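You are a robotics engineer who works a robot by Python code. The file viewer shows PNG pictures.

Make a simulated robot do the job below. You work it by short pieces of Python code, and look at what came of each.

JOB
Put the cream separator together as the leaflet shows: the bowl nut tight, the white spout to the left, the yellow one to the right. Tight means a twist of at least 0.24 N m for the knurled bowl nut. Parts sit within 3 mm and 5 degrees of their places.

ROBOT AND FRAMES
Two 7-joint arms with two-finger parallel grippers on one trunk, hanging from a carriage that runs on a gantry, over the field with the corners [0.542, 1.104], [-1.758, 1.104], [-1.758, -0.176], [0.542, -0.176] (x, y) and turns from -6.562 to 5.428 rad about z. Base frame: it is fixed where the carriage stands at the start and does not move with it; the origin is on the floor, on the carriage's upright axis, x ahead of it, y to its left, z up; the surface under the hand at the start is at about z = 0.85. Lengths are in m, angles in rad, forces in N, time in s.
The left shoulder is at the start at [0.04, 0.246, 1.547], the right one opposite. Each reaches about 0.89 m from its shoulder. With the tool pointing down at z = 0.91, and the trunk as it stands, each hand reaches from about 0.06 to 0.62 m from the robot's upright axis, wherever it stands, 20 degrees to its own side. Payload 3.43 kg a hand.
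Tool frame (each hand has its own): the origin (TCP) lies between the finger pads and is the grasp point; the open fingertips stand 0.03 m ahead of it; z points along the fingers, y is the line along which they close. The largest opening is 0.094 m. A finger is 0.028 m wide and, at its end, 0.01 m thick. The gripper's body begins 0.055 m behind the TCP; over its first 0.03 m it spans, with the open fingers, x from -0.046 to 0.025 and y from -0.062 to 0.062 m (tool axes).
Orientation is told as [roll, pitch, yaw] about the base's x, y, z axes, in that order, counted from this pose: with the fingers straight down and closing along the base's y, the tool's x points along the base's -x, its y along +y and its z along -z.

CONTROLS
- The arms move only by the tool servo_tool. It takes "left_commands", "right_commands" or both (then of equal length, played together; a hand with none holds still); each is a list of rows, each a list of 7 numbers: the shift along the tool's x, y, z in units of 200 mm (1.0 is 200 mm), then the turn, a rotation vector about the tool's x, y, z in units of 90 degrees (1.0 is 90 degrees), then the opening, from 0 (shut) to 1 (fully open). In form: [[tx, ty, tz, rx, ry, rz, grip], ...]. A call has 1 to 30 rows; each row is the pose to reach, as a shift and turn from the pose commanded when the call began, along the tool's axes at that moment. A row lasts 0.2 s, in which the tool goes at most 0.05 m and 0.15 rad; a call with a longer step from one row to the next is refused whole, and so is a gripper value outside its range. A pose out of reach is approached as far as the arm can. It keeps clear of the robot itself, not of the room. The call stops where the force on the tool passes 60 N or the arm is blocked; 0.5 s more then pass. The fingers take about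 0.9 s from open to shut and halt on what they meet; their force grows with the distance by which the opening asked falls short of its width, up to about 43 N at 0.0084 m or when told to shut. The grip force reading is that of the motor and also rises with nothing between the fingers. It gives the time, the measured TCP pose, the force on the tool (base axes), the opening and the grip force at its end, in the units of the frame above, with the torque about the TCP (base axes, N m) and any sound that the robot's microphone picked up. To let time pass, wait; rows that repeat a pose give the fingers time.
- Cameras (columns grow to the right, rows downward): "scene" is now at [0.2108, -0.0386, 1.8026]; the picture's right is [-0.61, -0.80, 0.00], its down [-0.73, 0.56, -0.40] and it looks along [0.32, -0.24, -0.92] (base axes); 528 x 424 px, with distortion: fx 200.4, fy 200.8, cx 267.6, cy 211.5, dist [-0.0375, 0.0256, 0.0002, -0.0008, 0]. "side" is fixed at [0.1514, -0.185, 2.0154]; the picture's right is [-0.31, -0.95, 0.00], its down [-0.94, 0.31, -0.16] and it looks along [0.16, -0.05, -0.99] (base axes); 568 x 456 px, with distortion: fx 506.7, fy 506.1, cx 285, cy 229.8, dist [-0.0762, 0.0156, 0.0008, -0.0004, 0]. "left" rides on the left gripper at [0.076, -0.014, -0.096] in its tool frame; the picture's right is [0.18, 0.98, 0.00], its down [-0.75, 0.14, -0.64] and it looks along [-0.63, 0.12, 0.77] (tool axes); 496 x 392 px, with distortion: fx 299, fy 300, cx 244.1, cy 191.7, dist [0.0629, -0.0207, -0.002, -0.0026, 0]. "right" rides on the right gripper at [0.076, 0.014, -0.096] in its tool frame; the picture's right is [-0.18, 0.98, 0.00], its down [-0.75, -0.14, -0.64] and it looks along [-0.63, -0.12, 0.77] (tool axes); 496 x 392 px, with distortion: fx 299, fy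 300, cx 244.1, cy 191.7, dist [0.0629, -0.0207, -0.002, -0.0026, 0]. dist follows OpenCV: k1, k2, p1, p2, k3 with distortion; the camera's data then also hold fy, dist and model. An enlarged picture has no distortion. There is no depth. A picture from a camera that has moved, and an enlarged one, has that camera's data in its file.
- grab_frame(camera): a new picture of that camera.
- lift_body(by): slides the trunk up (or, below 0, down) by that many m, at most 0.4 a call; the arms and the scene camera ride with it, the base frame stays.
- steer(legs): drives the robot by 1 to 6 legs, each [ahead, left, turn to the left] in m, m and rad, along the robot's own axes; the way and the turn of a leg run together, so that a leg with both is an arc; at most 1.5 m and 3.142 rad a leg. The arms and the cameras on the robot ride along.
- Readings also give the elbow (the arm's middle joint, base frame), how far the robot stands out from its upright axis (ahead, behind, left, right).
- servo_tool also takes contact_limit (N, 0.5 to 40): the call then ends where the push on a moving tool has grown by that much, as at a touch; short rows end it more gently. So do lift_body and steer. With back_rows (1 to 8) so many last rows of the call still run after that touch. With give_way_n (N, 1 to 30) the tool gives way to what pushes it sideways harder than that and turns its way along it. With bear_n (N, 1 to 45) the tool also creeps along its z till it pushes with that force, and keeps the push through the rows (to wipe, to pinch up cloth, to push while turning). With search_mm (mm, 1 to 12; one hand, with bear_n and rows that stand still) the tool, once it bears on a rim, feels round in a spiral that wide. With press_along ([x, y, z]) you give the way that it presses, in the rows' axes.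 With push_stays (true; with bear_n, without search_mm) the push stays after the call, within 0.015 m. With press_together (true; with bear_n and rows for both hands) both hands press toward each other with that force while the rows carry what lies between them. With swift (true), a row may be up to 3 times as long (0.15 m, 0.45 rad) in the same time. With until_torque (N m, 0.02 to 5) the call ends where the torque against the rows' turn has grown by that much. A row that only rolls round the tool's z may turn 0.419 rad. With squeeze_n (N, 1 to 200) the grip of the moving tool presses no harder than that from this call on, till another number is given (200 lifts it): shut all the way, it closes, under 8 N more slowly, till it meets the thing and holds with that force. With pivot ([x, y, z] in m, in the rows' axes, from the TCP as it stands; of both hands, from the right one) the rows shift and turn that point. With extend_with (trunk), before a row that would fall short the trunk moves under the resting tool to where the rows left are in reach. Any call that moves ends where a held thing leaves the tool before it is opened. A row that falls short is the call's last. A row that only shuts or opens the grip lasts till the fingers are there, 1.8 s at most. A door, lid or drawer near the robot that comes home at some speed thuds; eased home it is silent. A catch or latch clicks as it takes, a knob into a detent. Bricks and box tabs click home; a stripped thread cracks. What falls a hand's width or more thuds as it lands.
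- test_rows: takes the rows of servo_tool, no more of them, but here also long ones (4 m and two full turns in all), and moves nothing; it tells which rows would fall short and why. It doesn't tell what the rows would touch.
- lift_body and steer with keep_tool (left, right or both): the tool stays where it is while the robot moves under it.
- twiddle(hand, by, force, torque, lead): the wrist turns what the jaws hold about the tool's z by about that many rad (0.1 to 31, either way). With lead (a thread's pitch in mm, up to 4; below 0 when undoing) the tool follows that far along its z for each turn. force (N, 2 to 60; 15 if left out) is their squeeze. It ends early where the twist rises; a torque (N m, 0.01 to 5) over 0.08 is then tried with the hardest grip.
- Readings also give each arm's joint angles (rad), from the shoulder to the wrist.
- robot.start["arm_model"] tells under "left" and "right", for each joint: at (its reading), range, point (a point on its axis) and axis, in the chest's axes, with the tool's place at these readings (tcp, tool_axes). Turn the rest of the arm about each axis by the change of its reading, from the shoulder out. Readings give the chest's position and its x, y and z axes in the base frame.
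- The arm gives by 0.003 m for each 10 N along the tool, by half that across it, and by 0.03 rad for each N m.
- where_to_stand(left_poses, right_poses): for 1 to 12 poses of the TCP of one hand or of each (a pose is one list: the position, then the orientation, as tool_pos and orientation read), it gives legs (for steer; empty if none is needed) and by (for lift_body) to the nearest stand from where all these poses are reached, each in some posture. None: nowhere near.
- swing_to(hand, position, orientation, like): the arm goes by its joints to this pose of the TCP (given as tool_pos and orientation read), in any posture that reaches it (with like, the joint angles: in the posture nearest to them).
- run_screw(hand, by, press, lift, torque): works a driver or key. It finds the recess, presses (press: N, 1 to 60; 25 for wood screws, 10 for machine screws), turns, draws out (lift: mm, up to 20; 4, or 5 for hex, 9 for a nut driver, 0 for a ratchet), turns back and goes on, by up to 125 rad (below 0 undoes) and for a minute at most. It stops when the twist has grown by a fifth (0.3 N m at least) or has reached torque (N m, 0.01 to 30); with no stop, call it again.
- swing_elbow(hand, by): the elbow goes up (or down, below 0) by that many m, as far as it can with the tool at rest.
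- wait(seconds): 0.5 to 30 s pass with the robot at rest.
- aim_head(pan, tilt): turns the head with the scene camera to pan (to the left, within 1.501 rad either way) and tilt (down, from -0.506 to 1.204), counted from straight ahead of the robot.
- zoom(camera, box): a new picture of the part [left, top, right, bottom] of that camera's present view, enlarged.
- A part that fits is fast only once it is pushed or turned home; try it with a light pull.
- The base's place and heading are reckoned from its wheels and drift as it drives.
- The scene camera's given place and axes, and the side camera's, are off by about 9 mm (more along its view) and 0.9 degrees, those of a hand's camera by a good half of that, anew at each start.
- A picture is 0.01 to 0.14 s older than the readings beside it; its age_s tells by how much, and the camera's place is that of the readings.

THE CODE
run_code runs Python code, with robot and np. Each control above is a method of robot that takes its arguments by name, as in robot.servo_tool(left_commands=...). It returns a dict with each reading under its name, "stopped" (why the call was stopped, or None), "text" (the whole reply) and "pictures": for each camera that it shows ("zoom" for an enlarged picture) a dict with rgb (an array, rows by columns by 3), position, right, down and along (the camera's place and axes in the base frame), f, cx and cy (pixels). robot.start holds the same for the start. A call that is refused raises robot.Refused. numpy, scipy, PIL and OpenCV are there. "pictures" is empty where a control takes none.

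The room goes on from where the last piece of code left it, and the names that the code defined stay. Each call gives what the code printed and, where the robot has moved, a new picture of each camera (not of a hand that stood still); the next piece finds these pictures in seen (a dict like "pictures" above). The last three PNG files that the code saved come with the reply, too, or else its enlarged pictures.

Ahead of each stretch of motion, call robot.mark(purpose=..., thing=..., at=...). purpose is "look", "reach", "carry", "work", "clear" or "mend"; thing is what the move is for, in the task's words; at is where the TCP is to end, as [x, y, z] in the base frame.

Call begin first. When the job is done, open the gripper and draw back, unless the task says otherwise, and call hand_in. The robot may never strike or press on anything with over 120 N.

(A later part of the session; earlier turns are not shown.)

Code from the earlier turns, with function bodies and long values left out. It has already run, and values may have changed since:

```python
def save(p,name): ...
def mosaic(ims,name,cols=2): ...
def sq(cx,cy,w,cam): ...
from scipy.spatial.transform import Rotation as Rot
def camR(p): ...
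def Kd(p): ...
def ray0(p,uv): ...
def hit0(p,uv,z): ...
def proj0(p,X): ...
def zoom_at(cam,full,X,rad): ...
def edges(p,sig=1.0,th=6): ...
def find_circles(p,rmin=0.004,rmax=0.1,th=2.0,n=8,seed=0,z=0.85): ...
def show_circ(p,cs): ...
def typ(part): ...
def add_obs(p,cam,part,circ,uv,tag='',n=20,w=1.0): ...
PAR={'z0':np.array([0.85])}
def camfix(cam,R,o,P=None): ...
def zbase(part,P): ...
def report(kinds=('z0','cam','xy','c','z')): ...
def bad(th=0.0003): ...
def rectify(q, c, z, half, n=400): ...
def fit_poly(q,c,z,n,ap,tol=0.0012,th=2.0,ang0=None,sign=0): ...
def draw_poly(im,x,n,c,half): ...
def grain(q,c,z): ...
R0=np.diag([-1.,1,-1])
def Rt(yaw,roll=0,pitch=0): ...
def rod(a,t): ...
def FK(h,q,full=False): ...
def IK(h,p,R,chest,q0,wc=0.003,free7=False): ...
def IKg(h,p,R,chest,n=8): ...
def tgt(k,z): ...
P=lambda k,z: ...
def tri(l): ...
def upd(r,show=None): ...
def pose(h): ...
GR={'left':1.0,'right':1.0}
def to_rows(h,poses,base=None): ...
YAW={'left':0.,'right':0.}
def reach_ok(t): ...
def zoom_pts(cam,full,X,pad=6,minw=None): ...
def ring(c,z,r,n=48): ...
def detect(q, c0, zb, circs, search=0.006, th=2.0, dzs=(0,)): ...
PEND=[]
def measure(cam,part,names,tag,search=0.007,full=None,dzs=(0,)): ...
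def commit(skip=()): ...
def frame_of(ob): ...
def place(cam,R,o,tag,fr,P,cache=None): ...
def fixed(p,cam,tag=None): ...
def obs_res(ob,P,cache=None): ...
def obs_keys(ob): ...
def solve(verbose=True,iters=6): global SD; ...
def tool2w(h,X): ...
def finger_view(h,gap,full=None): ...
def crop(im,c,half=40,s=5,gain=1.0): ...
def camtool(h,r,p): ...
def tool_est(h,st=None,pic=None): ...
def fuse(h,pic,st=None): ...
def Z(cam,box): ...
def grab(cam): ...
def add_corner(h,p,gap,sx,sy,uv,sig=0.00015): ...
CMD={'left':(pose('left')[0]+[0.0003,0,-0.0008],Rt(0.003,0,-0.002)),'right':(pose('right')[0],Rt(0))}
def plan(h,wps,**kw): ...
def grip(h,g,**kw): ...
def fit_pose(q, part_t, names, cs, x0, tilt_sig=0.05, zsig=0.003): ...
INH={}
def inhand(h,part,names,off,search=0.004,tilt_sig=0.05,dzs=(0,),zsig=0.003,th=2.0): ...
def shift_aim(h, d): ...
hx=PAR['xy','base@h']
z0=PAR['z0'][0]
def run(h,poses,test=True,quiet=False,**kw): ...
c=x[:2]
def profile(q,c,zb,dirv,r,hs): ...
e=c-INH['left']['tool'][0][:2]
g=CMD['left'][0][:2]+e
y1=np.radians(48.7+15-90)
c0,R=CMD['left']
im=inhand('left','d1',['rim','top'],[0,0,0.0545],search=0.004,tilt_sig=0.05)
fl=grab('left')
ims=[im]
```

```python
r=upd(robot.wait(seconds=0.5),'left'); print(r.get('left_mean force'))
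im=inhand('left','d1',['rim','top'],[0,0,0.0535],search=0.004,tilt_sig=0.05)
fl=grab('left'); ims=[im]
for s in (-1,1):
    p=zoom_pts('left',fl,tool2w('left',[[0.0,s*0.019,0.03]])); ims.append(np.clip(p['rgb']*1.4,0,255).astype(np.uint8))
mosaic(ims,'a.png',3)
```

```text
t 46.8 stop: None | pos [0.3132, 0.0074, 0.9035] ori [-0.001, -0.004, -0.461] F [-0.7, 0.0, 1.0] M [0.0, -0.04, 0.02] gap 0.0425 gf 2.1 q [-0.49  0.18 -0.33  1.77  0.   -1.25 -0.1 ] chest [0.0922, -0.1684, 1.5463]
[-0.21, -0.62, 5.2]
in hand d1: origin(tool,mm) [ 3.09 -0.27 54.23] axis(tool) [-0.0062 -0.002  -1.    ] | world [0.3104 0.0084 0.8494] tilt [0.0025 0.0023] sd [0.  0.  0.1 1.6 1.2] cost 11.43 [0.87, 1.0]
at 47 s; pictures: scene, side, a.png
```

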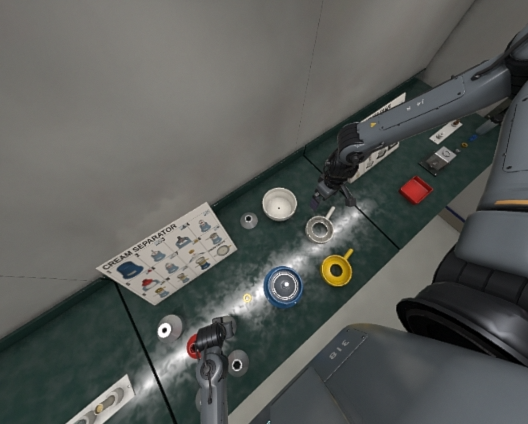

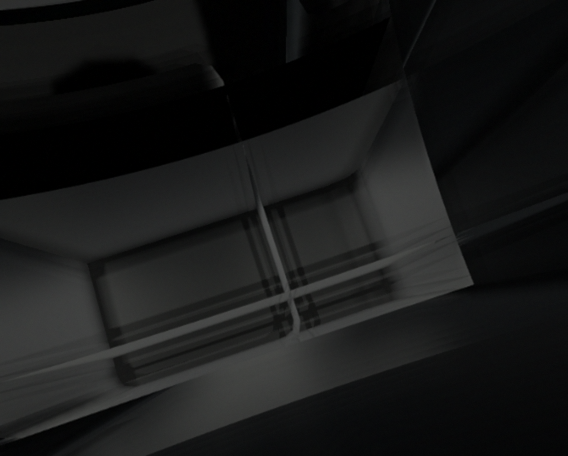

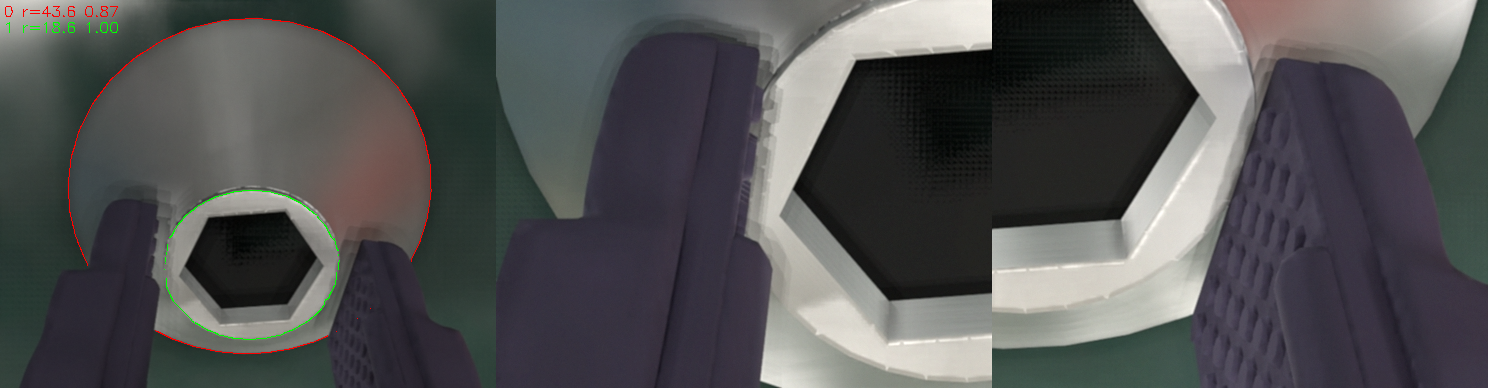

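```python
r=upd(robot.wait(seconds=1.0),'left'); print(r.get('left_mean force'))
im=inhand('left','d1',['rim','top'],[0.003,0,0.054],search=0.005,tilt_sig=0.05)
fl=grab('left'); ims=[im]
for s in (-1,1):
    p=zoom_pts('left',fl,tool2w('left',[[0.0,s*0.019,0.03]])); ims.append(np.clip(p['rgb']*1.4,0,255).astype(np.uint8))
mosaic(ims,'a.png',3)
```

```text
t 48.1 stop: None | pos [0.3132, 0.0079, 0.9041] ori [-0.001, -0.004, -0.461] F [-1.5, -0.8, 7.0] M [0.04, 0.08, 0.02] gap 0.0363 gf 13.6 q [-0.49  0.18 -0.33  1.77  0.   -1.25 -0.1 ] chest [0.0921, -0.1684, 1.5463]
[-0.33, -0.2, 7.21]
in hand d1: origin(tool,mm) [ 4.06 -0.19 54.73] axis(tool) [-0.0058 -0.0034 -1.    ] | world [0.3096 0.0092 0.8499] tilt [0.0031 0.0001] sd [0.1 0.  0.1 1.6 1.2] cost 11.43 [0.82, 0.9]
at 48 s; pictures: scene, side, a.png
```

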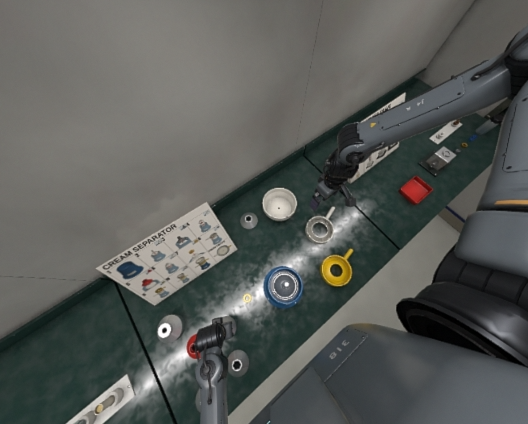

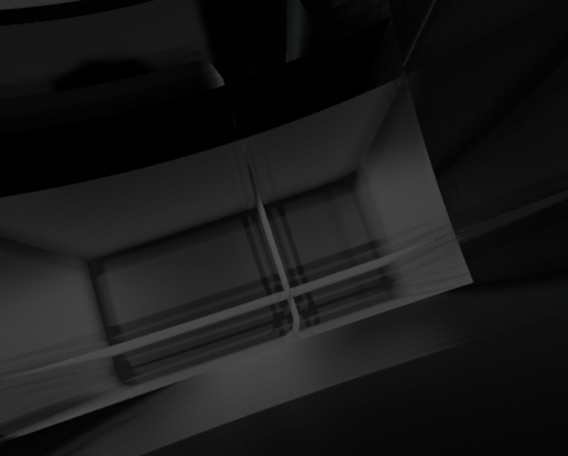

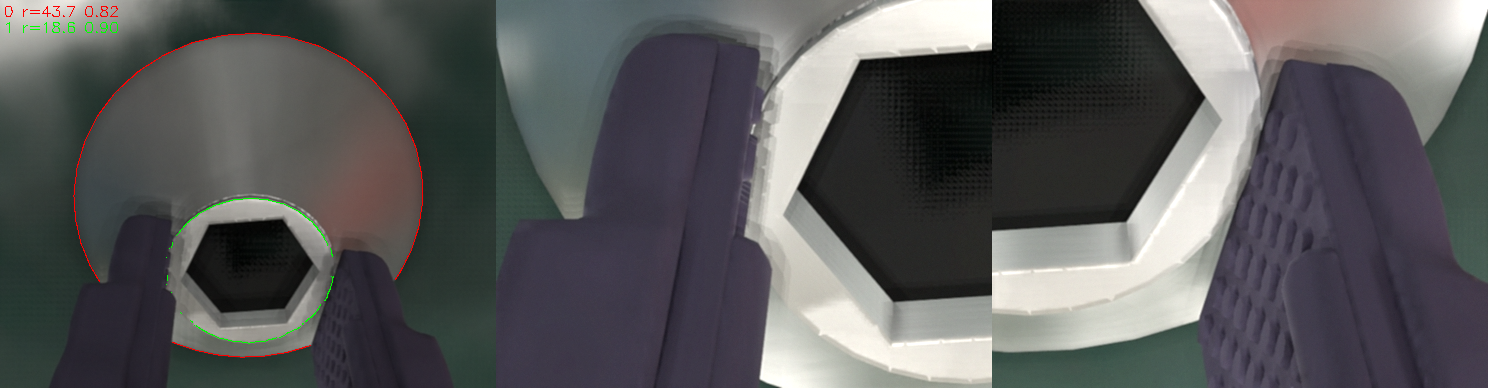

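```python
robot.mark(purpose='carry',thing='first disc',at=[float(hx[0]),float(hx[1]),1.03])
c0,R=CMD['left']
r=run('left',[(c0+[0,0,dz],R,0.25) for dz in (0.003,0.008,0.016,0.028,0.04)],test=False)
im=inhand('left','d1',['rim','top'],[0.004,0,0.0547],search=0.004,tilt_sig=0.05); save(im,'a.png')
```

```text
t 49.5 stop: None | pos [0.3106, 0.0086, 0.9426] ori [-0.001, -0.004, -0.461] F [0.3, 0.6, 0.1] M [-0.02, -0.01, -0.02] gap 0.0362 gf 13.0 q [-0.53  0.19 -0.32  1.91  0.   -1.34 -0.1 ] chest [0.0921, -0.1684, 1.5463]
in hand d1: origin(tool,mm) [ 3.97 -0.19 54.73] axis(tool) [-0.0017 -0.0031 -1.    ] | world [0.3074 0.0098 0.8879] tilt [-0.0004 -0.0024] sd [0.1 0.  0.1 1.7 1.4] cost 21.95 [0.82, 0.88]
at 49 s; pictures: scene, left, side, a.png
```

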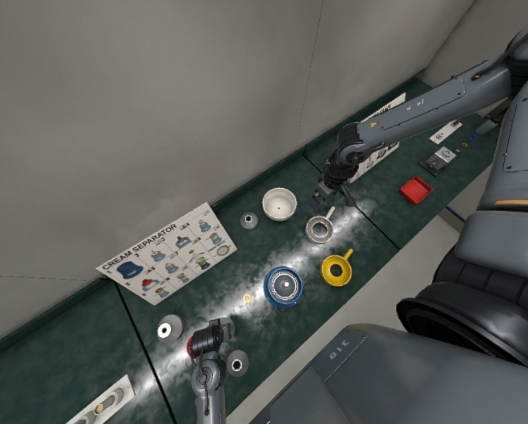

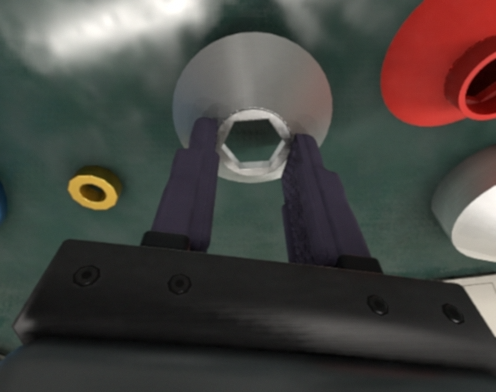

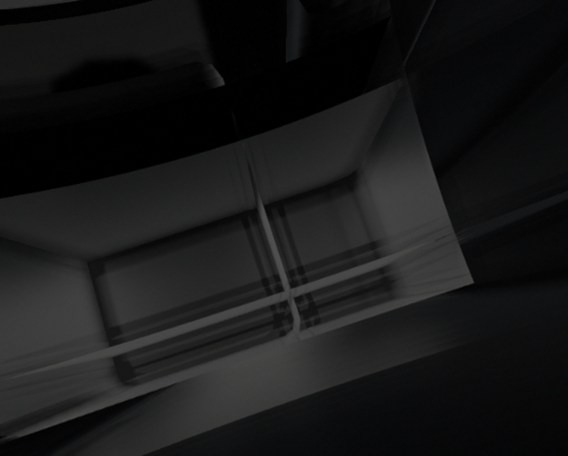

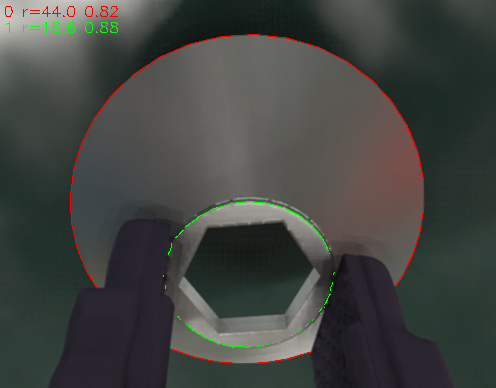

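```python
def hex_in_hand(h,htop,ap=0.0138):
    I=INH[h]; xx,cnt=fit_poly(I['q'],I['x'][:2],I['x'][2]+htop,6,ap)
    yaw=Rot.from_matrix(I['tool'][1]@R0.T).as_euler('xyz')[2]; rel=(np.degrees(xx[3]-yaw))%60
    print('hex world',round(np.degrees(xx[3])%60,1),'rel to tool',round(rel,1),'ap',round(xx[2]*1000,2),cnt,'dc',((xx[:2]-I['x'][:2])*1000).round(2)); return rel
rel=hex_in_hand('left',PAR['c','disc','top'][0])
def post_view(n=500):
    p=zoom_pts('scene',grab('scene'),ring(hx,1.0,0.02)); q=fixed(p,'scene'); c=hx+[0,0]
    xx,cnt=fit_poly(q,c,0.9425+0.057,6,0.0129,th=1.5); print('post',round(np.degrees(xx[3])%60,1),round(xx[2]*1000,2),cnt,((xx[:2]-c)*1000).round(2))
    return draw_poly(rectify(q,c,0.9425+0.057,0.025,n),xx,6,c,0.025)
save(post_view(),'b.png')
POST=4.0
def yaw_for(rel,near): 
    y=POST-rel; return np.radians(y+60*np.round((np.degrees(near)-y)/60))
yp=yaw_for(rel,y1); print('place yaw',np.degrees(yp))
def tcp_for(h,xy,yaw): return np.array(xy)-(Rt(yaw)@INH[h]['o'])[:2]
g=tcp_for('left',hx,yp); c0=CMD['left'][0]
r=run('left',plan('left',[((c0[0],c0[1]-0.03,1.03),y1,0.25),((g[0]+0.01,g[1]+0.10,1.10),yp,0.25),((g[0],g[1],1.10),yp,0.25),((g[0],g[1],1.075),yp,0.25)],blend=[0.05,0.04,0.012],v=0.036))
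def rel_check(h,part,names,ref='house',refn=('out','mid'),tag=None,search=0.003,**kw):
    im=inhand(h,part,names,INH[h]['o'],**kw); PEND.clear(); im2=measure(h,ref,list(refn),tag,search)
    q=None; cs=[]
    for p,cam,pt,n,uv,tg_ in PEND: q=fixed(p,h); cs.append((n,dict(uv=uv,n=len(uv),cov=0.6)))
    x,sd,cost=fit_pose(q,typ(ref),[n for n,c in cs],[c for n,c in cs],np.r_[PAR['xy',ref],zbase(ref,PAR)],0.001,0.0007)
    print('  ref seen at',x[:3].round(4),'| ref - part (mm)',((x[:2]-INH[h]['x'][:2])*1000).round(2),'| map - part',((PAR['xy',ref]-INH[h]['x'][:2])*1000).round(2))
    mosaic([im,im2],'a.png'); return x[:2]-INH[h]['x'][:2]
e=rel_check('left','d1',['rim','top'],tag='l10'); rel=hex_in_hand('left',PAR['c','disc','top'][0])
```

```text
hex world 48.7 rel to tool 15.1 ap 13.75 409 dc [0.04 0.12]
post 4.0 13.27 98 [-0.29  0.5 ]
place yaw -11.110830251069714
t 52.4 stop: None | pos [0.2924, -0.2834, 1.0752] ori [0.001, -0.002, -0.198] F [0.0, -0.6, -0.3] M [-0.04, 0.0, 0.0] gap 0.0362 gf 13.0 q [ 0.03 -0.01 -1.19  1.79  0.1  -1.82  0.9 ] chest [0.0921, -0.1684, 1.5463]
in hand d1: origin(tool,mm) [ 3.97 -0.27 54.65] axis(tool) [-2.5e-03 -7.0e-04 -1.0e+00] | world [ 0.2886 -0.2832  1.0206] tilt [0.0018 0.0007] sd [0.1 0.  0.1 1.8 1.3] cost 22.63 [0.8, 0.92]
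  left house out: d=[ 0.68 -0.74] dr=0.12 cov=0.60 n=735
  left house mid: d=[ 0.76 -0.73] dr=0.15 cov=0.52 n=668
  ref seen at [ 0.2901 -0.2816  0.8505] | ref - part (mm) [1.5  1.58] | map - part [0.91 2.38]
hex world 3.6 rel to tool 14.9 ap 13.73 350 dc [-0.14  0.03]
at 52 s; pictures: scene, left, side, b.png, a.png
```

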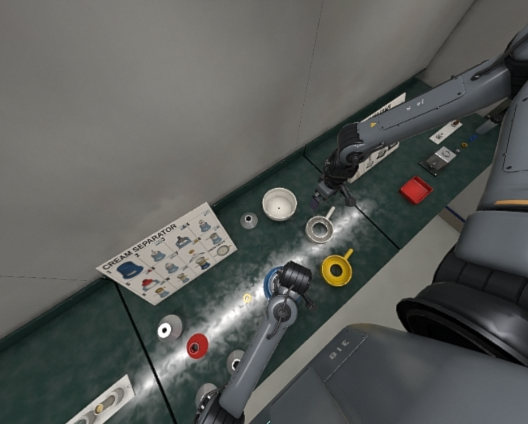

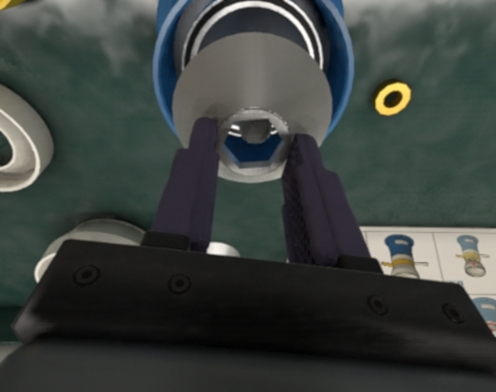

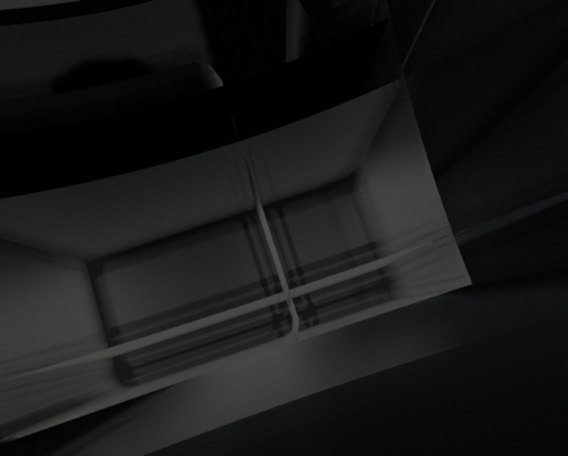

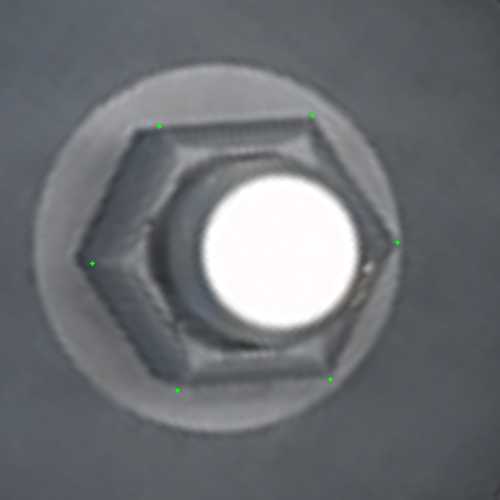

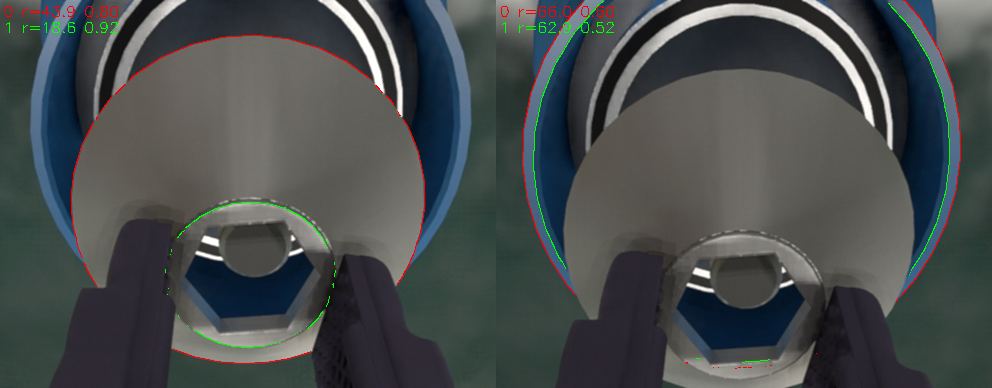

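```python
commit()
c0,R=CMD['left']; g=c0[:2]+[0.0011,0.0021]
robot.mark(purpose='work',thing='first disc down the hex post',at=[float(g[0]),float(g[1]),1.004])
r=run('left',plan('left',[((g[0],g[1],1.068),yp+0.004,0.25),((g[0],g[1],1.000),yp+0.004,0.25)],v=0.005,ease=0,blend=0.002),contact_limit=3)
e=rel_check('left','d1',['rim','top'],tag='l11')
```

```text
t 56.3 stop: stopped in row 16 (left hand): the force on the tool changed by as much as was asked; the commanded pose now lies on the row's line, as far along as the tool got | pos [0.2938, -0.2791, 1.0063] ori [-0.001, -0.002, -0.188] F [0.9, -0.5, 0.7] M [-0.03, 0.0, -0.02] gap 0.0362 gf 13.5 q [ 0.01  0.   -1.17  1.62  0.1  -1.62  0.88] chest [0.0921, -0.1685, 1.5462]
in hand d1: origin(tool,mm) [ 5.03 -0.3  54.74] axis(tool) [-0.0061 -0.0035 -1.    ] | world [ 0.2889 -0.2789  0.9515] tilt [0.0037 0.004 ] sd [0.1 0.  0.1 1.8 2.3] cost 13.41 [0.68, 0.62]
  left house out: d=[0.02 0.17] dr=0.28 cov=0.68 n=882
  left house mid: d=[-0.05  0.19] dr=0.26 cov=0.67 n=884
  ref seen at [ 0.2892 -0.2807  0.8507] | ref - part (mm) [ 0.24 -1.77] | map - part [ 0.61 -1.86]
at 56 s; pictures: scene, left, side, a.png
```

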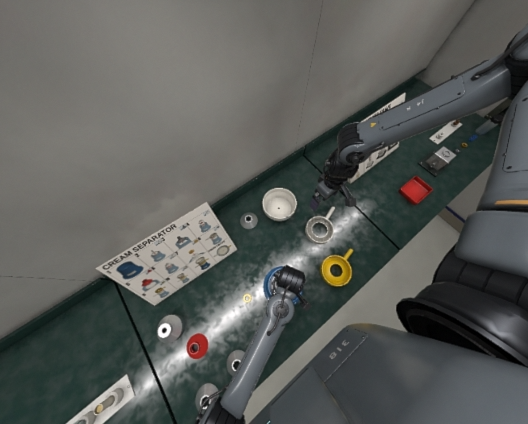

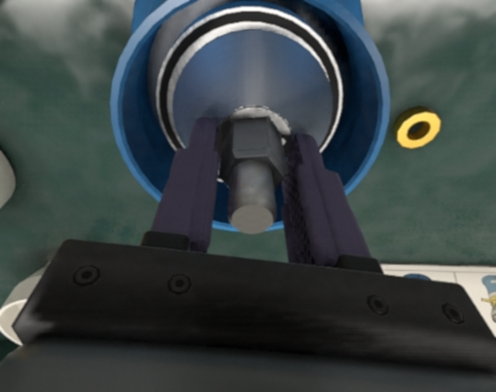

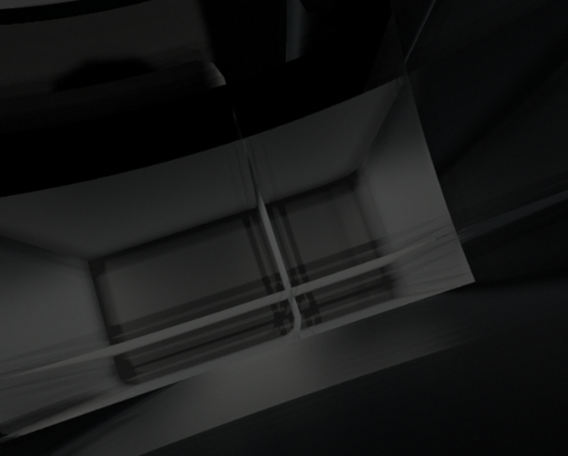

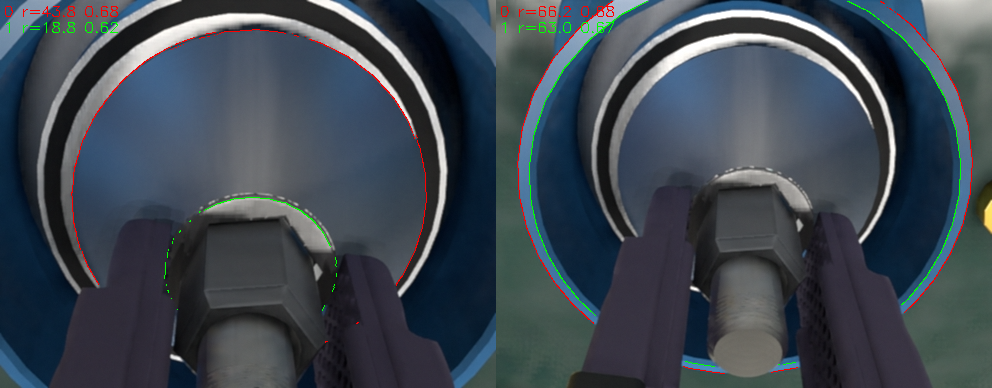

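```python
commit()
c0,R=CMD['left']
r=run('left',[(c0+[0.0002,-0.0015,-0.001],R,0.25)],test=False,quiet=True)
robot.mark(purpose='clear',thing='first disc',at=[0.294,-0.280,1.07])
grip('left',0.55,squeeze_n=200,quiet=True)
def cmd_err(h): print('   measured - aim (mm)',((pose(h)[0]-CMD[h][0])*1000).round(1))
d2=PAR['xy','d2']; y2=np.radians(31.5+45-90)
robot.mark(purpose='reach',thing='second disc',at=[float(d2[0]),float(d2[1]),0.9045])
c0=CMD['left'][0]
r=run('left',plan('left',[((c0[0],c0[1],1.09),yp,0.55),((d2[0]+0.02,d2[1]-0.11,1.04),y2,0.55),((d2[0],d2[1],0.96),y2,0.55),((d2[0],d2[1],0.917),y2,0.55)],blend=[0.03,0.05,0.03],ease=3)); cmd_err('left')
ims=[inhand('left','d2',['rim','top'],[0,0,0.0675],tilt_sig=0.001),measure('left','d2',['rim','top'],'l12',0.003)]; rel=hex_in_hand('left',PAR['c','disc','top'][0])
PAR['xy','d1@h']=hx.copy(); PAR['z','d1@h']=np.array([0.949-z0])
ims.append(measure('scene','d1@h',['rim','top'],'s5',0.003)); PEND[:]=[p for p in PEND if p[2]!='d1@h']; del PAR['xy','d1@h'],PAR['z','d1@h']
ims.append(post_view()); mosaic(ims,'a.png')
```

```text
extra: {'left_mean force': [0.18, 0.22, 1.4]}
t 60.8 stop: None | pos [0.1756, 0.0383, 0.918] ori [0.003, -0.004, -0.231] F [0.1, 0.9, -0.3] M [-0.01, 0.02, 0.0] gap 0.0522 gf 0.1 q [-0.68  0.62 -0.61  1.96 -0.03 -1.07  0.63] chest [0.0921, -0.1684, 1.5463]
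   measured - aim (mm) [-2.   0.4  1. ]
in hand d2: origin(tool,mm) [-1.31  0.59 67.99] axis(tool) [-0.0016  0.0014 -1.    ] | world [0.1774 0.0385 0.8499] tilt [ 0.0009 -0.0026] sd [0.1 0.  0.1 1.5 1.2] cost 14.45 [0.87, 1.0]
  left d2 rim: d=[-0.23  0.63] dr=-0.01 cov=0.88 n=947
  left d2 top: d=[-0.42  0.6 ] dr=-0.03 cov=0.95 n=505
hex world 31.5 rel to tool 44.9 ap 13.67 400 dc [ 0.23 -0.12]
  scene d1@h rim: d=[-0.16  1.22] dr=-0.09 cov=1.00 n=462
  scene d1@h top: d=[-0.11  1.44] dr=0.31 cov=1.00 n=209
post 4.2 13.53 137 [0.23 1.28]
at 61 s; pictures: scene, left, side, a.png
```

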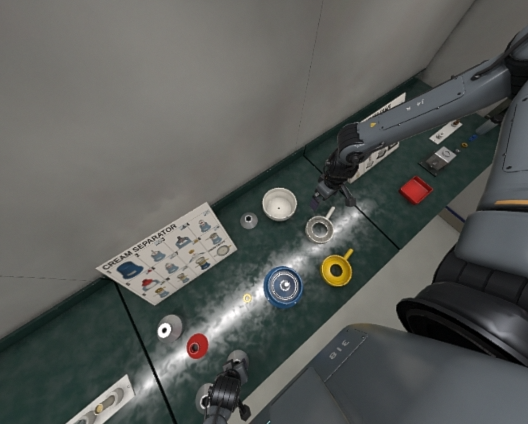

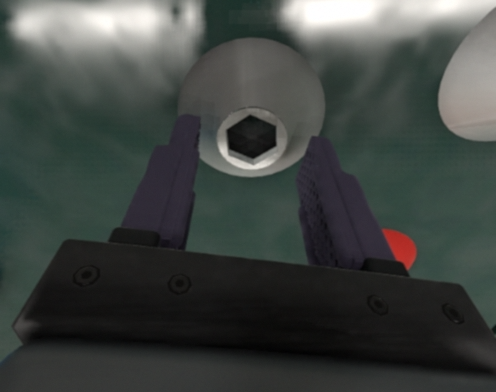

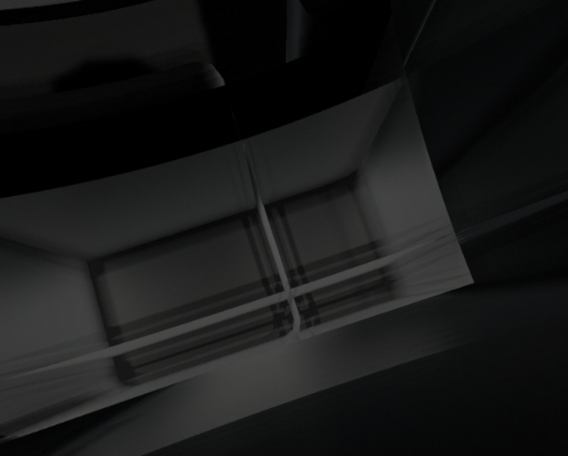

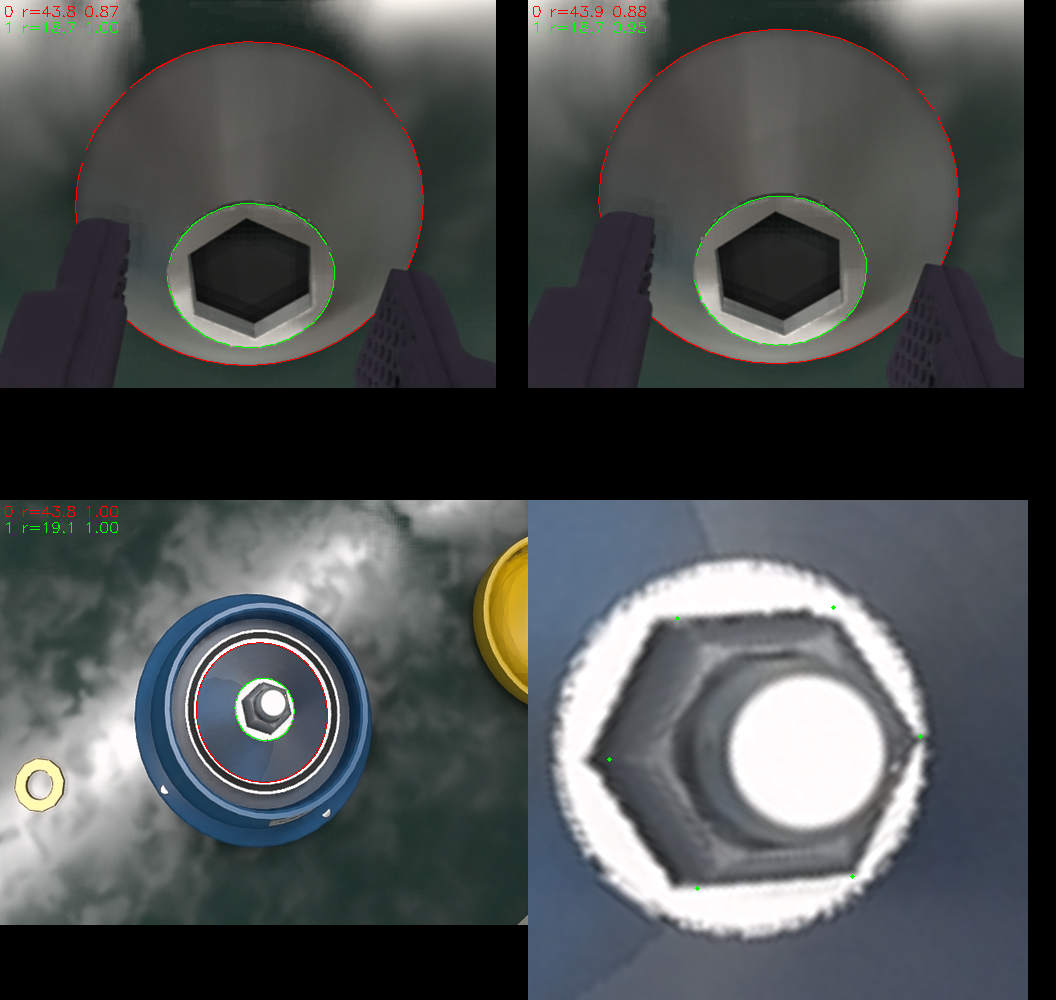

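```python
commit()
def go_grip_height(h,want,k=0.8,extra=(0,0,0)):
    I=INH[h]; d=I['tool'][1]@(I['o']-np.array(want)); d[:2]*=k; c0,R=CMD[h]; d=d+np.array(extra)
    n=max(3,int(np.ceil(abs(d[2])/0.005))+1); fr=1-(1-np.arange(1,n+1)/n)**1.6
    return run(h,[(c0+d*f,R,GR[h]) for f in fr],test=False)
r=go_grip_height('left',[0,0,0.0545]); cmd_err('left')
im=inhand('left','d2',['rim','top'],[0,0,0.0545],tilt_sig=0.001); save(im,'a.png')
```

```text
t 61.9 stop: None | pos [0.1781, 0.0382, 0.904] ori [0.003, -0.004, -0.231] F [-0.9, -0.2, 0.7] M [0.02, 0.01, -0.03] gap 0.0522 gf 0.0 q [-0.65  0.6  -0.61  1.9  -0.03 -1.04  0.62] chest [0.0921, -0.1684, 1.5463]
   measured - aim (mm) [-0.7  0.1  0.5]
in hand d2: origin(tool,mm) [ 0.26  0.13 53.33] axis(tool) [-0.0021  0.0015 -1.    ] | world [0.1782 0.0383 0.8507] tilt [ 0.0001 -0.0015] sd [0.1 0.  0.1 0.9 1.1] cost 14.13 [0.8, 0.98]
at 62 s; pictures: scene, left, side, a.png
```

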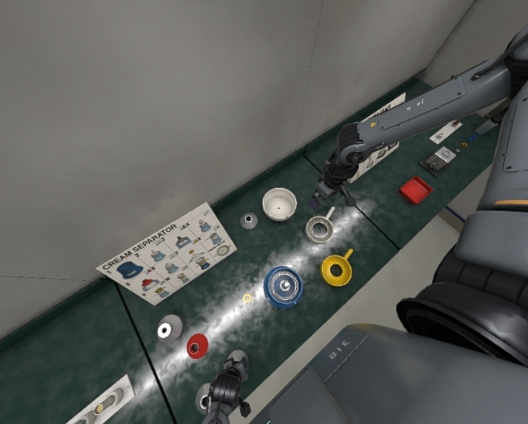

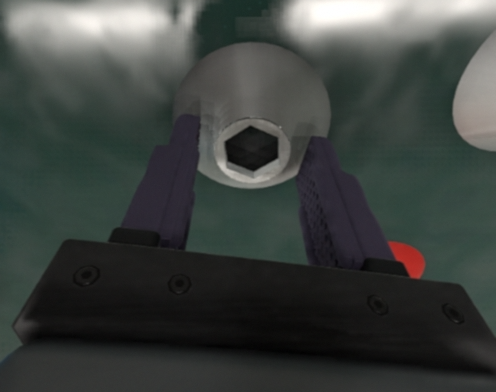

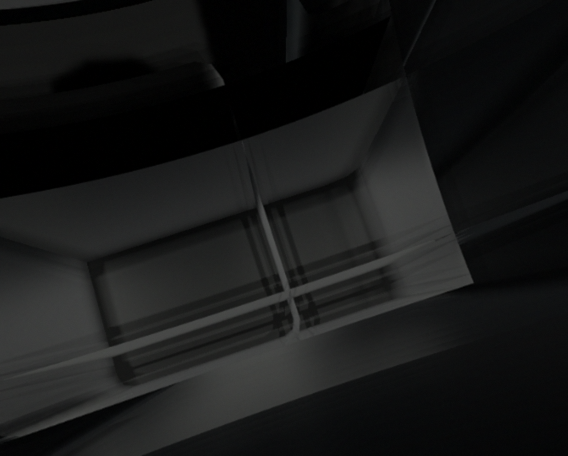

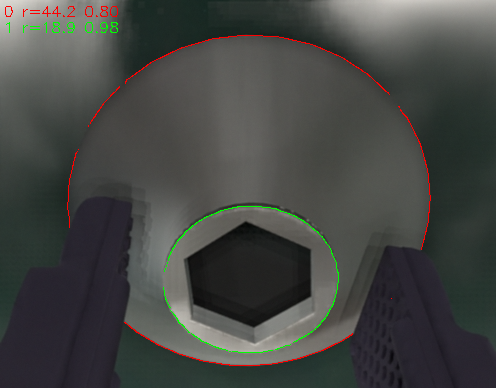

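```python
c0,R=CMD['left']
r=run('left',[(c0+[0,0,0.0008],R,0.2)]*6,test=False,squeeze_n=14)
im=inhand('left','d2',['rim','top'],[0,0,0.0545],search=0.005); save(im,'a.png')
```

```text
t 64.7 stop: None | pos [0.1794, 0.0377, 0.9045] ori [0.0, -0.006, -0.23] F [0.1, 0.2, 3.0] M [-0.03, 0.01, 0.01] gap 0.0362 gf 12.5 q [-0.65  0.6  -0.61  1.91 -0.03 -1.04  0.63] chest [0.0921, -0.1683, 1.5463]
   extra: {'left_mean force': [-0.22, 0.02, 2.7]}
in hand d2: origin(tool,mm) [ 0.54 -0.23 54.82] axis(tool) [-1.8e-03  1.0e-04 -1.0e+00] | world [0.1788 0.0375 0.8499] tilt [-0.0007 -0.0026] sd [0.1 0.  0.1 1.7 1.2] cost 9.01 [0.82, 0.92]
at 65 s; pictures: scene, left, side, a.png
```

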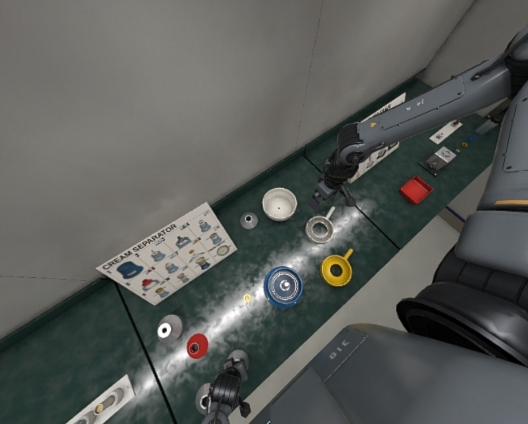

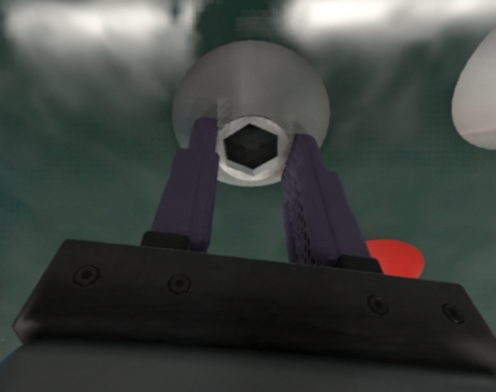

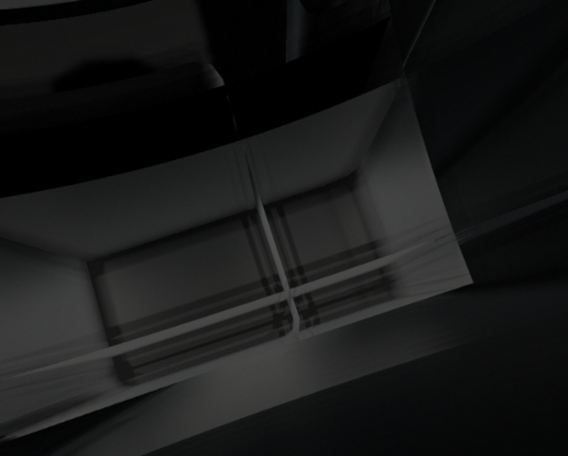

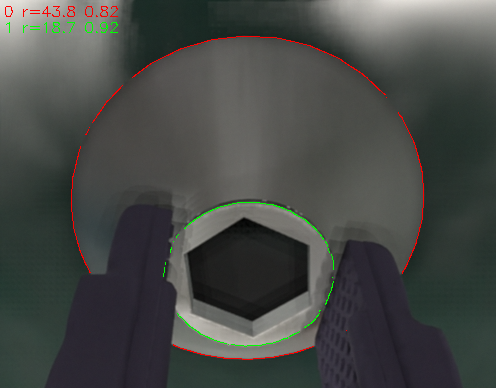

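```python
rel=hex_in_hand('left',PAR['c','disc','top'][0]); yp=yaw_for(rel,np.radians(-20)); print(np.degrees(yp))
robot.mark(purpose='carry',thing='second disc',at=[float(hx[0]),float(hx[1]),1.012])
def carry_to_post(h,yp,zc=1.10,zend=1.046,g_=None,v=0.038):
    g=tcp_for(h,hx,yp); c0=CMD[h][0]; u=(c0[:2]-g)/np.linalg.norm(c0[:2]-g); y0=YAW[h]; gg=GR[h]
    A=c0[:2]-u*0.02; B=g+u*0.09
    ps=plan(h,[((c0[0],c0[1],c0[2]+0.03),y0,gg),((A[0],A[1],zc-0.06),y0+0.2*(yp-y0),gg),((B[0],B[1],zc),yp,gg),((g[0],g[1],zc),yp,gg),((g[0],g[1],zc-0.015),yp,gg)],blend=[0.02,0.06,0.04,0.012],v=v,ease=3)
    n=int(np.ceil((zc-0.015-zend)/0.011))
    ps+=[(np.r_[g,zz],Rt(yp),gg) for zz in np.linspace(zc-0.015,zend,n+1)[1:]]
    r=run(h,ps); cmd_err(h); return r
r=carry_to_post('left',yp)
e=rel_check('left','d2',['rim','top'],tag='l13'); rel=hex_in_hand('left',PAR['c','disc','top'][0])
```

```text
hex world 31.8 rel to tool 45.0 ap 13.64 405 dc [ 0.21 -0.05]
-41.006723410915896
t 69.2 stop: None | pos [0.2906, -0.2802, 1.045] ori [-0.003, 0.001, -0.712] F [-0.4, -0.3, -0.4] M [0.03, 0.03, -0.01] gap 0.0362 gf 12.2 q [-0.03 -0.02 -1.09  1.73 -0.22 -1.73  0.58] chest [0.0921, -0.1684, 1.5463]
   measured - aim (mm) [ 0.5  0.8 -1. ]
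in hand d2: origin(tool,mm) [ 0.43 -0.27 54.85] axis(tool) [ 2.0e-04 -1.4e-03 -1.0e+00] | world [ 0.2899 -0.2804  0.9902] tilt [-0.0002  0.0009] sd [0.1 0.  0.1 2.  1.8] cost 36.87 [0.8, 0.92]
  left house out: d=[0.21 0.76] dr=-0.04 cov=0.72 n=909
  left house mid: d=[0.18 0.78] dr=-0.04 cov=0.70 n=907
  ref seen at [ 0.2896 -0.2801  0.85  ] | ref - part (mm) [-0.28  0.32] | map - part [-0.37 -0.43]
hex world 4.4 rel to tool 45.2 ap 13.76 299 dc [0.09 0.06]
at 69 s; pictures: scene, left, side, a.png
```

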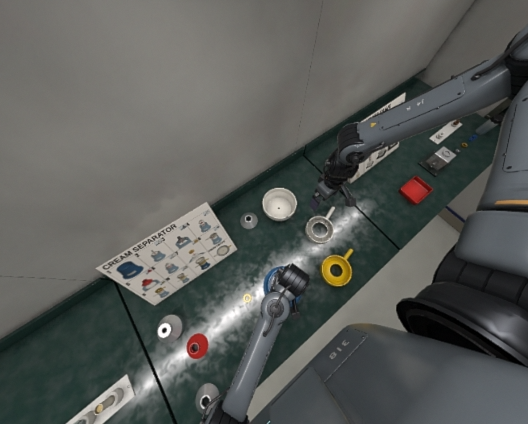

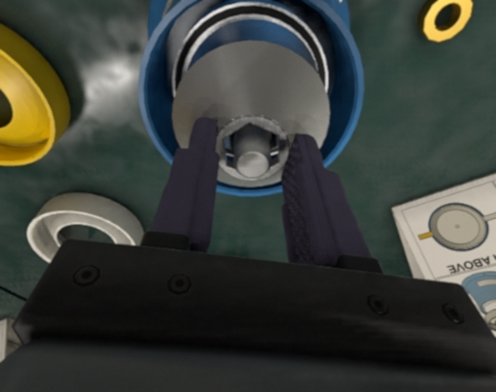

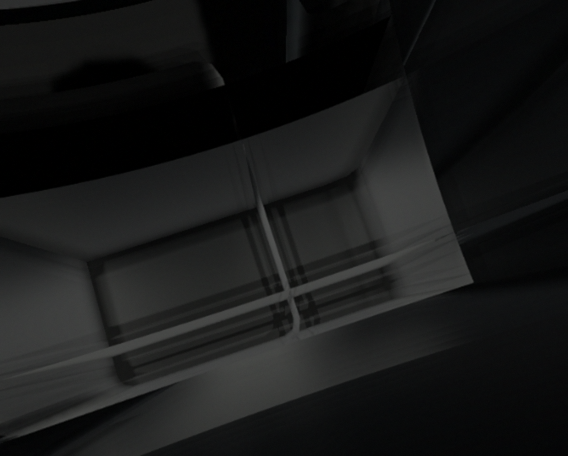

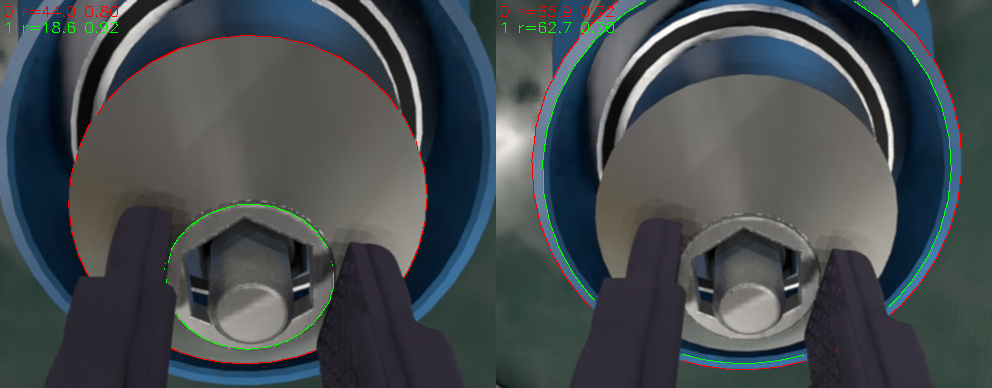

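```python
commit()
def slide_down(h,zend,dxy=(0,0),lim=3,v=0.005):
    c0,R=CMD[h]; n=int(np.ceil((c0[2]-zend)/v)); g=c0[:2]+np.array(dxy)
    r=run(h,[(np.r_[g,zz],R,GR[h]) for zz in np.linspace(c0[2],zend,n+1)[1:]],contact_limit=lim); cmd_err(h); return r
robot.mark(purpose='work',thing='second disc down the hex post',at=[float(hx[0]),float(hx[1]),1.012])
r=slide_down('left',1.005,(-0.0002,0.0002))
e=rel_check('left','d2',['rim','top'],tag='l14')
```

```text
t 71.5 stop: stopped in row 9 (left hand): the force on the tool changed by as much as was asked; the commanded pose now lies on the row's line, as far along as the tool got | pos [0.289, -0.2807, 1.0126] ori [-0.003, -0.001, -0.71] F [-1.4, -1.0, 0.5] M [0.0, 0.02, 0.01] gap 0.0362 gf 12.6 q [-0.01 -0.   -1.1   1.64 -0.21 -1.64  0.6 ] chest [0.0921, -0.1684, 1.5462]
   measured - aim (mm) [-0.9  0.1  0. ]
in hand d2: origin(tool,mm) [ 1.3  -0.23 54.55] axis(tool) [-3.2e-03 -6.0e-04 -1.0e+00] | world [ 0.2878 -0.2802  0.9578] tilt [0.0007 0.0035] sd [0.1 0.  0.1 1.8 2.1] cost 13.09 [0.7, 0.62]
  left house out: d=[ 0.19 -0.03] dr=0.30 cov=0.75 n=930
  left house mid: d=[0.13 0.01] dr=0.28 cov=0.75 n=1006
  ref seen at [ 0.2892 -0.2807  0.8507] | ref - part (mm) [ 1.44 -0.43] | map - part [ 1.74 -0.58]
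at 72 s; pictures: scene, left, side, a.png
```

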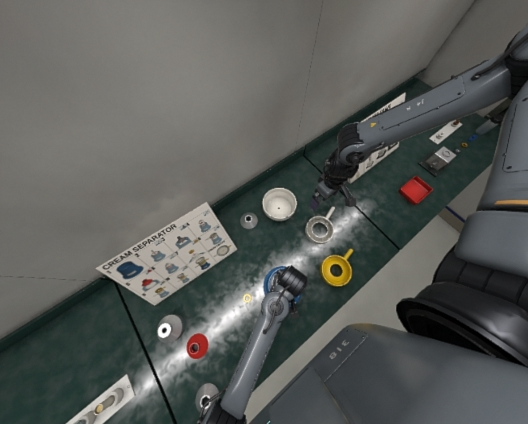

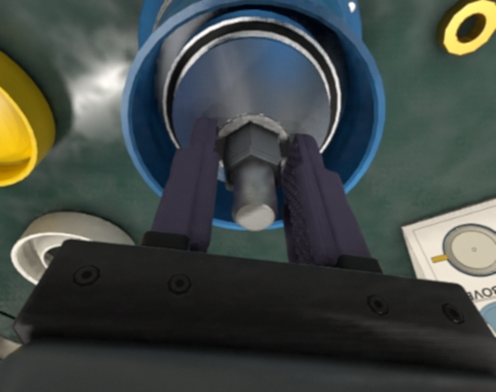

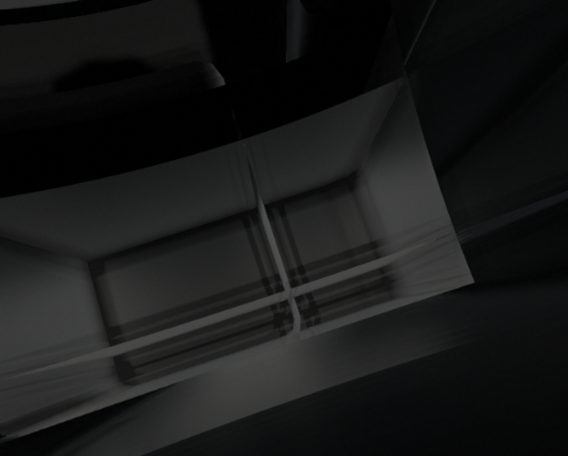

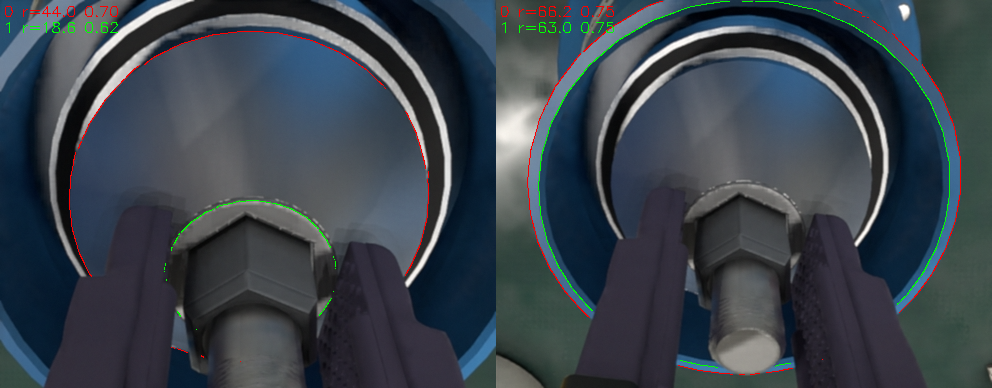

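```python
commit()
c0,R=CMD['left']
robot.mark(purpose='clear',thing='second disc',at=[0.290,-0.280,1.07])
r=run('left',[(c0+[0.0012,-0.0003,0],R,0.2),(c0+[0.0012,-0.0003,0],R,0.55)],test=False,quiet=True,squeeze_n=200)
solve(); hx=PAR['xy','base@h']; z0=PAR['z0'][0]; print(hx,z0)
d3=PAR['xy','d3']; y3=np.radians(47.4+15-90)
robot.mark(purpose='reach',thing='third disc',at=[float(d3[0]),float(d3[1]),0.9045])
c0=CMD['left'][0]
r=run('left',plan('left',[((c0[0],c0[1],1.09),yp,0.55),((d3[0]+0.025,d3[1]-0.12,1.03),y3,0.55),((d3[0],d3[1],0.96),y3,0.55),((d3[0],d3[1],0.917),y3,0.55)],blend=[0.03,0.05,0.03],ease=3)); cmd_err('left')
ims=[inhand('left','d3',['rim','top'],[0,0,0.0675],tilt_sig=0.001),measure('left','d3',['rim','top'],'l15',0.003)]; rel=hex_in_hand('left',PAR['c','disc','top'][0])
def stack_check(t,names,zb):
    k=t+'@h'; PAR['xy',k]=hx.copy(); PAR['z',k]=np.array([zb-z0]); n=len(PEND); fs=grab('scene')
    im=measure('scene',k,names,'sx',0.004,fs); measure('scene','house',['out'],'sx',0.003,fs); del PEND[n:]; del PAR['xy',k],PAR['z',k]; return im
ims.append(stack_check('d2',['rim','top'],0.9578)); ims.append(post_view()); mosaic(ims,'a.png')
```

```text
cost 503.8 it 2 obs 194
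[ 0.29001935 -0.28086857] 0.849487016995619
t 76.5 stop: None | pos [0.157, 0.1872, 0.9166] ori [0.006, -0.002, -0.482] F [-1.1, -0.1, -0.2] M [0.02, 0.02, 0.04] gap 0.051 gf 0.0 q [-0.94  0.21  0.26  1.9  -0.55 -0.9  -0.02] chest [0.0918, -0.1676, 1.5464]
   measured - aim (mm) [-1.3  0.4 -0.4]
in hand d3: origin(tool,mm) [-1.44 -0.24 67.82] axis(tool) [-0.0026  0.003  -1.    ] | world [0.1586 0.1863 0.849 ] tilt [0.002 0.   ] sd [0.1 0.  0.1 1.6 0.8] cost 17.72 [0.87, 0.98]
  left d3 rim: d=[-0.04 -0.44] dr=-0.10 cov=0.88 n=979
  left d3 top: d=[-0.09 -0.49] dr=-0.19 cov=1.00 n=527
hex world 47.6 rel to tool 15.1 ap 13.81 414 dc [ 0.11 -0.02]
  scene d2@h rim: d=[-0.26  1.06] dr=-0.13 cov=1.00 n=471
  scene d2@h top: d=[-0.02  0.74] dr=0.18 cov=1.00 n=209
  scene house out: d=[ 0.11 -0.01] dr=0.03 cov=1.00 n=725
post 3.7 13.42 100 [-0.04 -0.13]
at 76 s; pictures: scene, left, side, a.png
```

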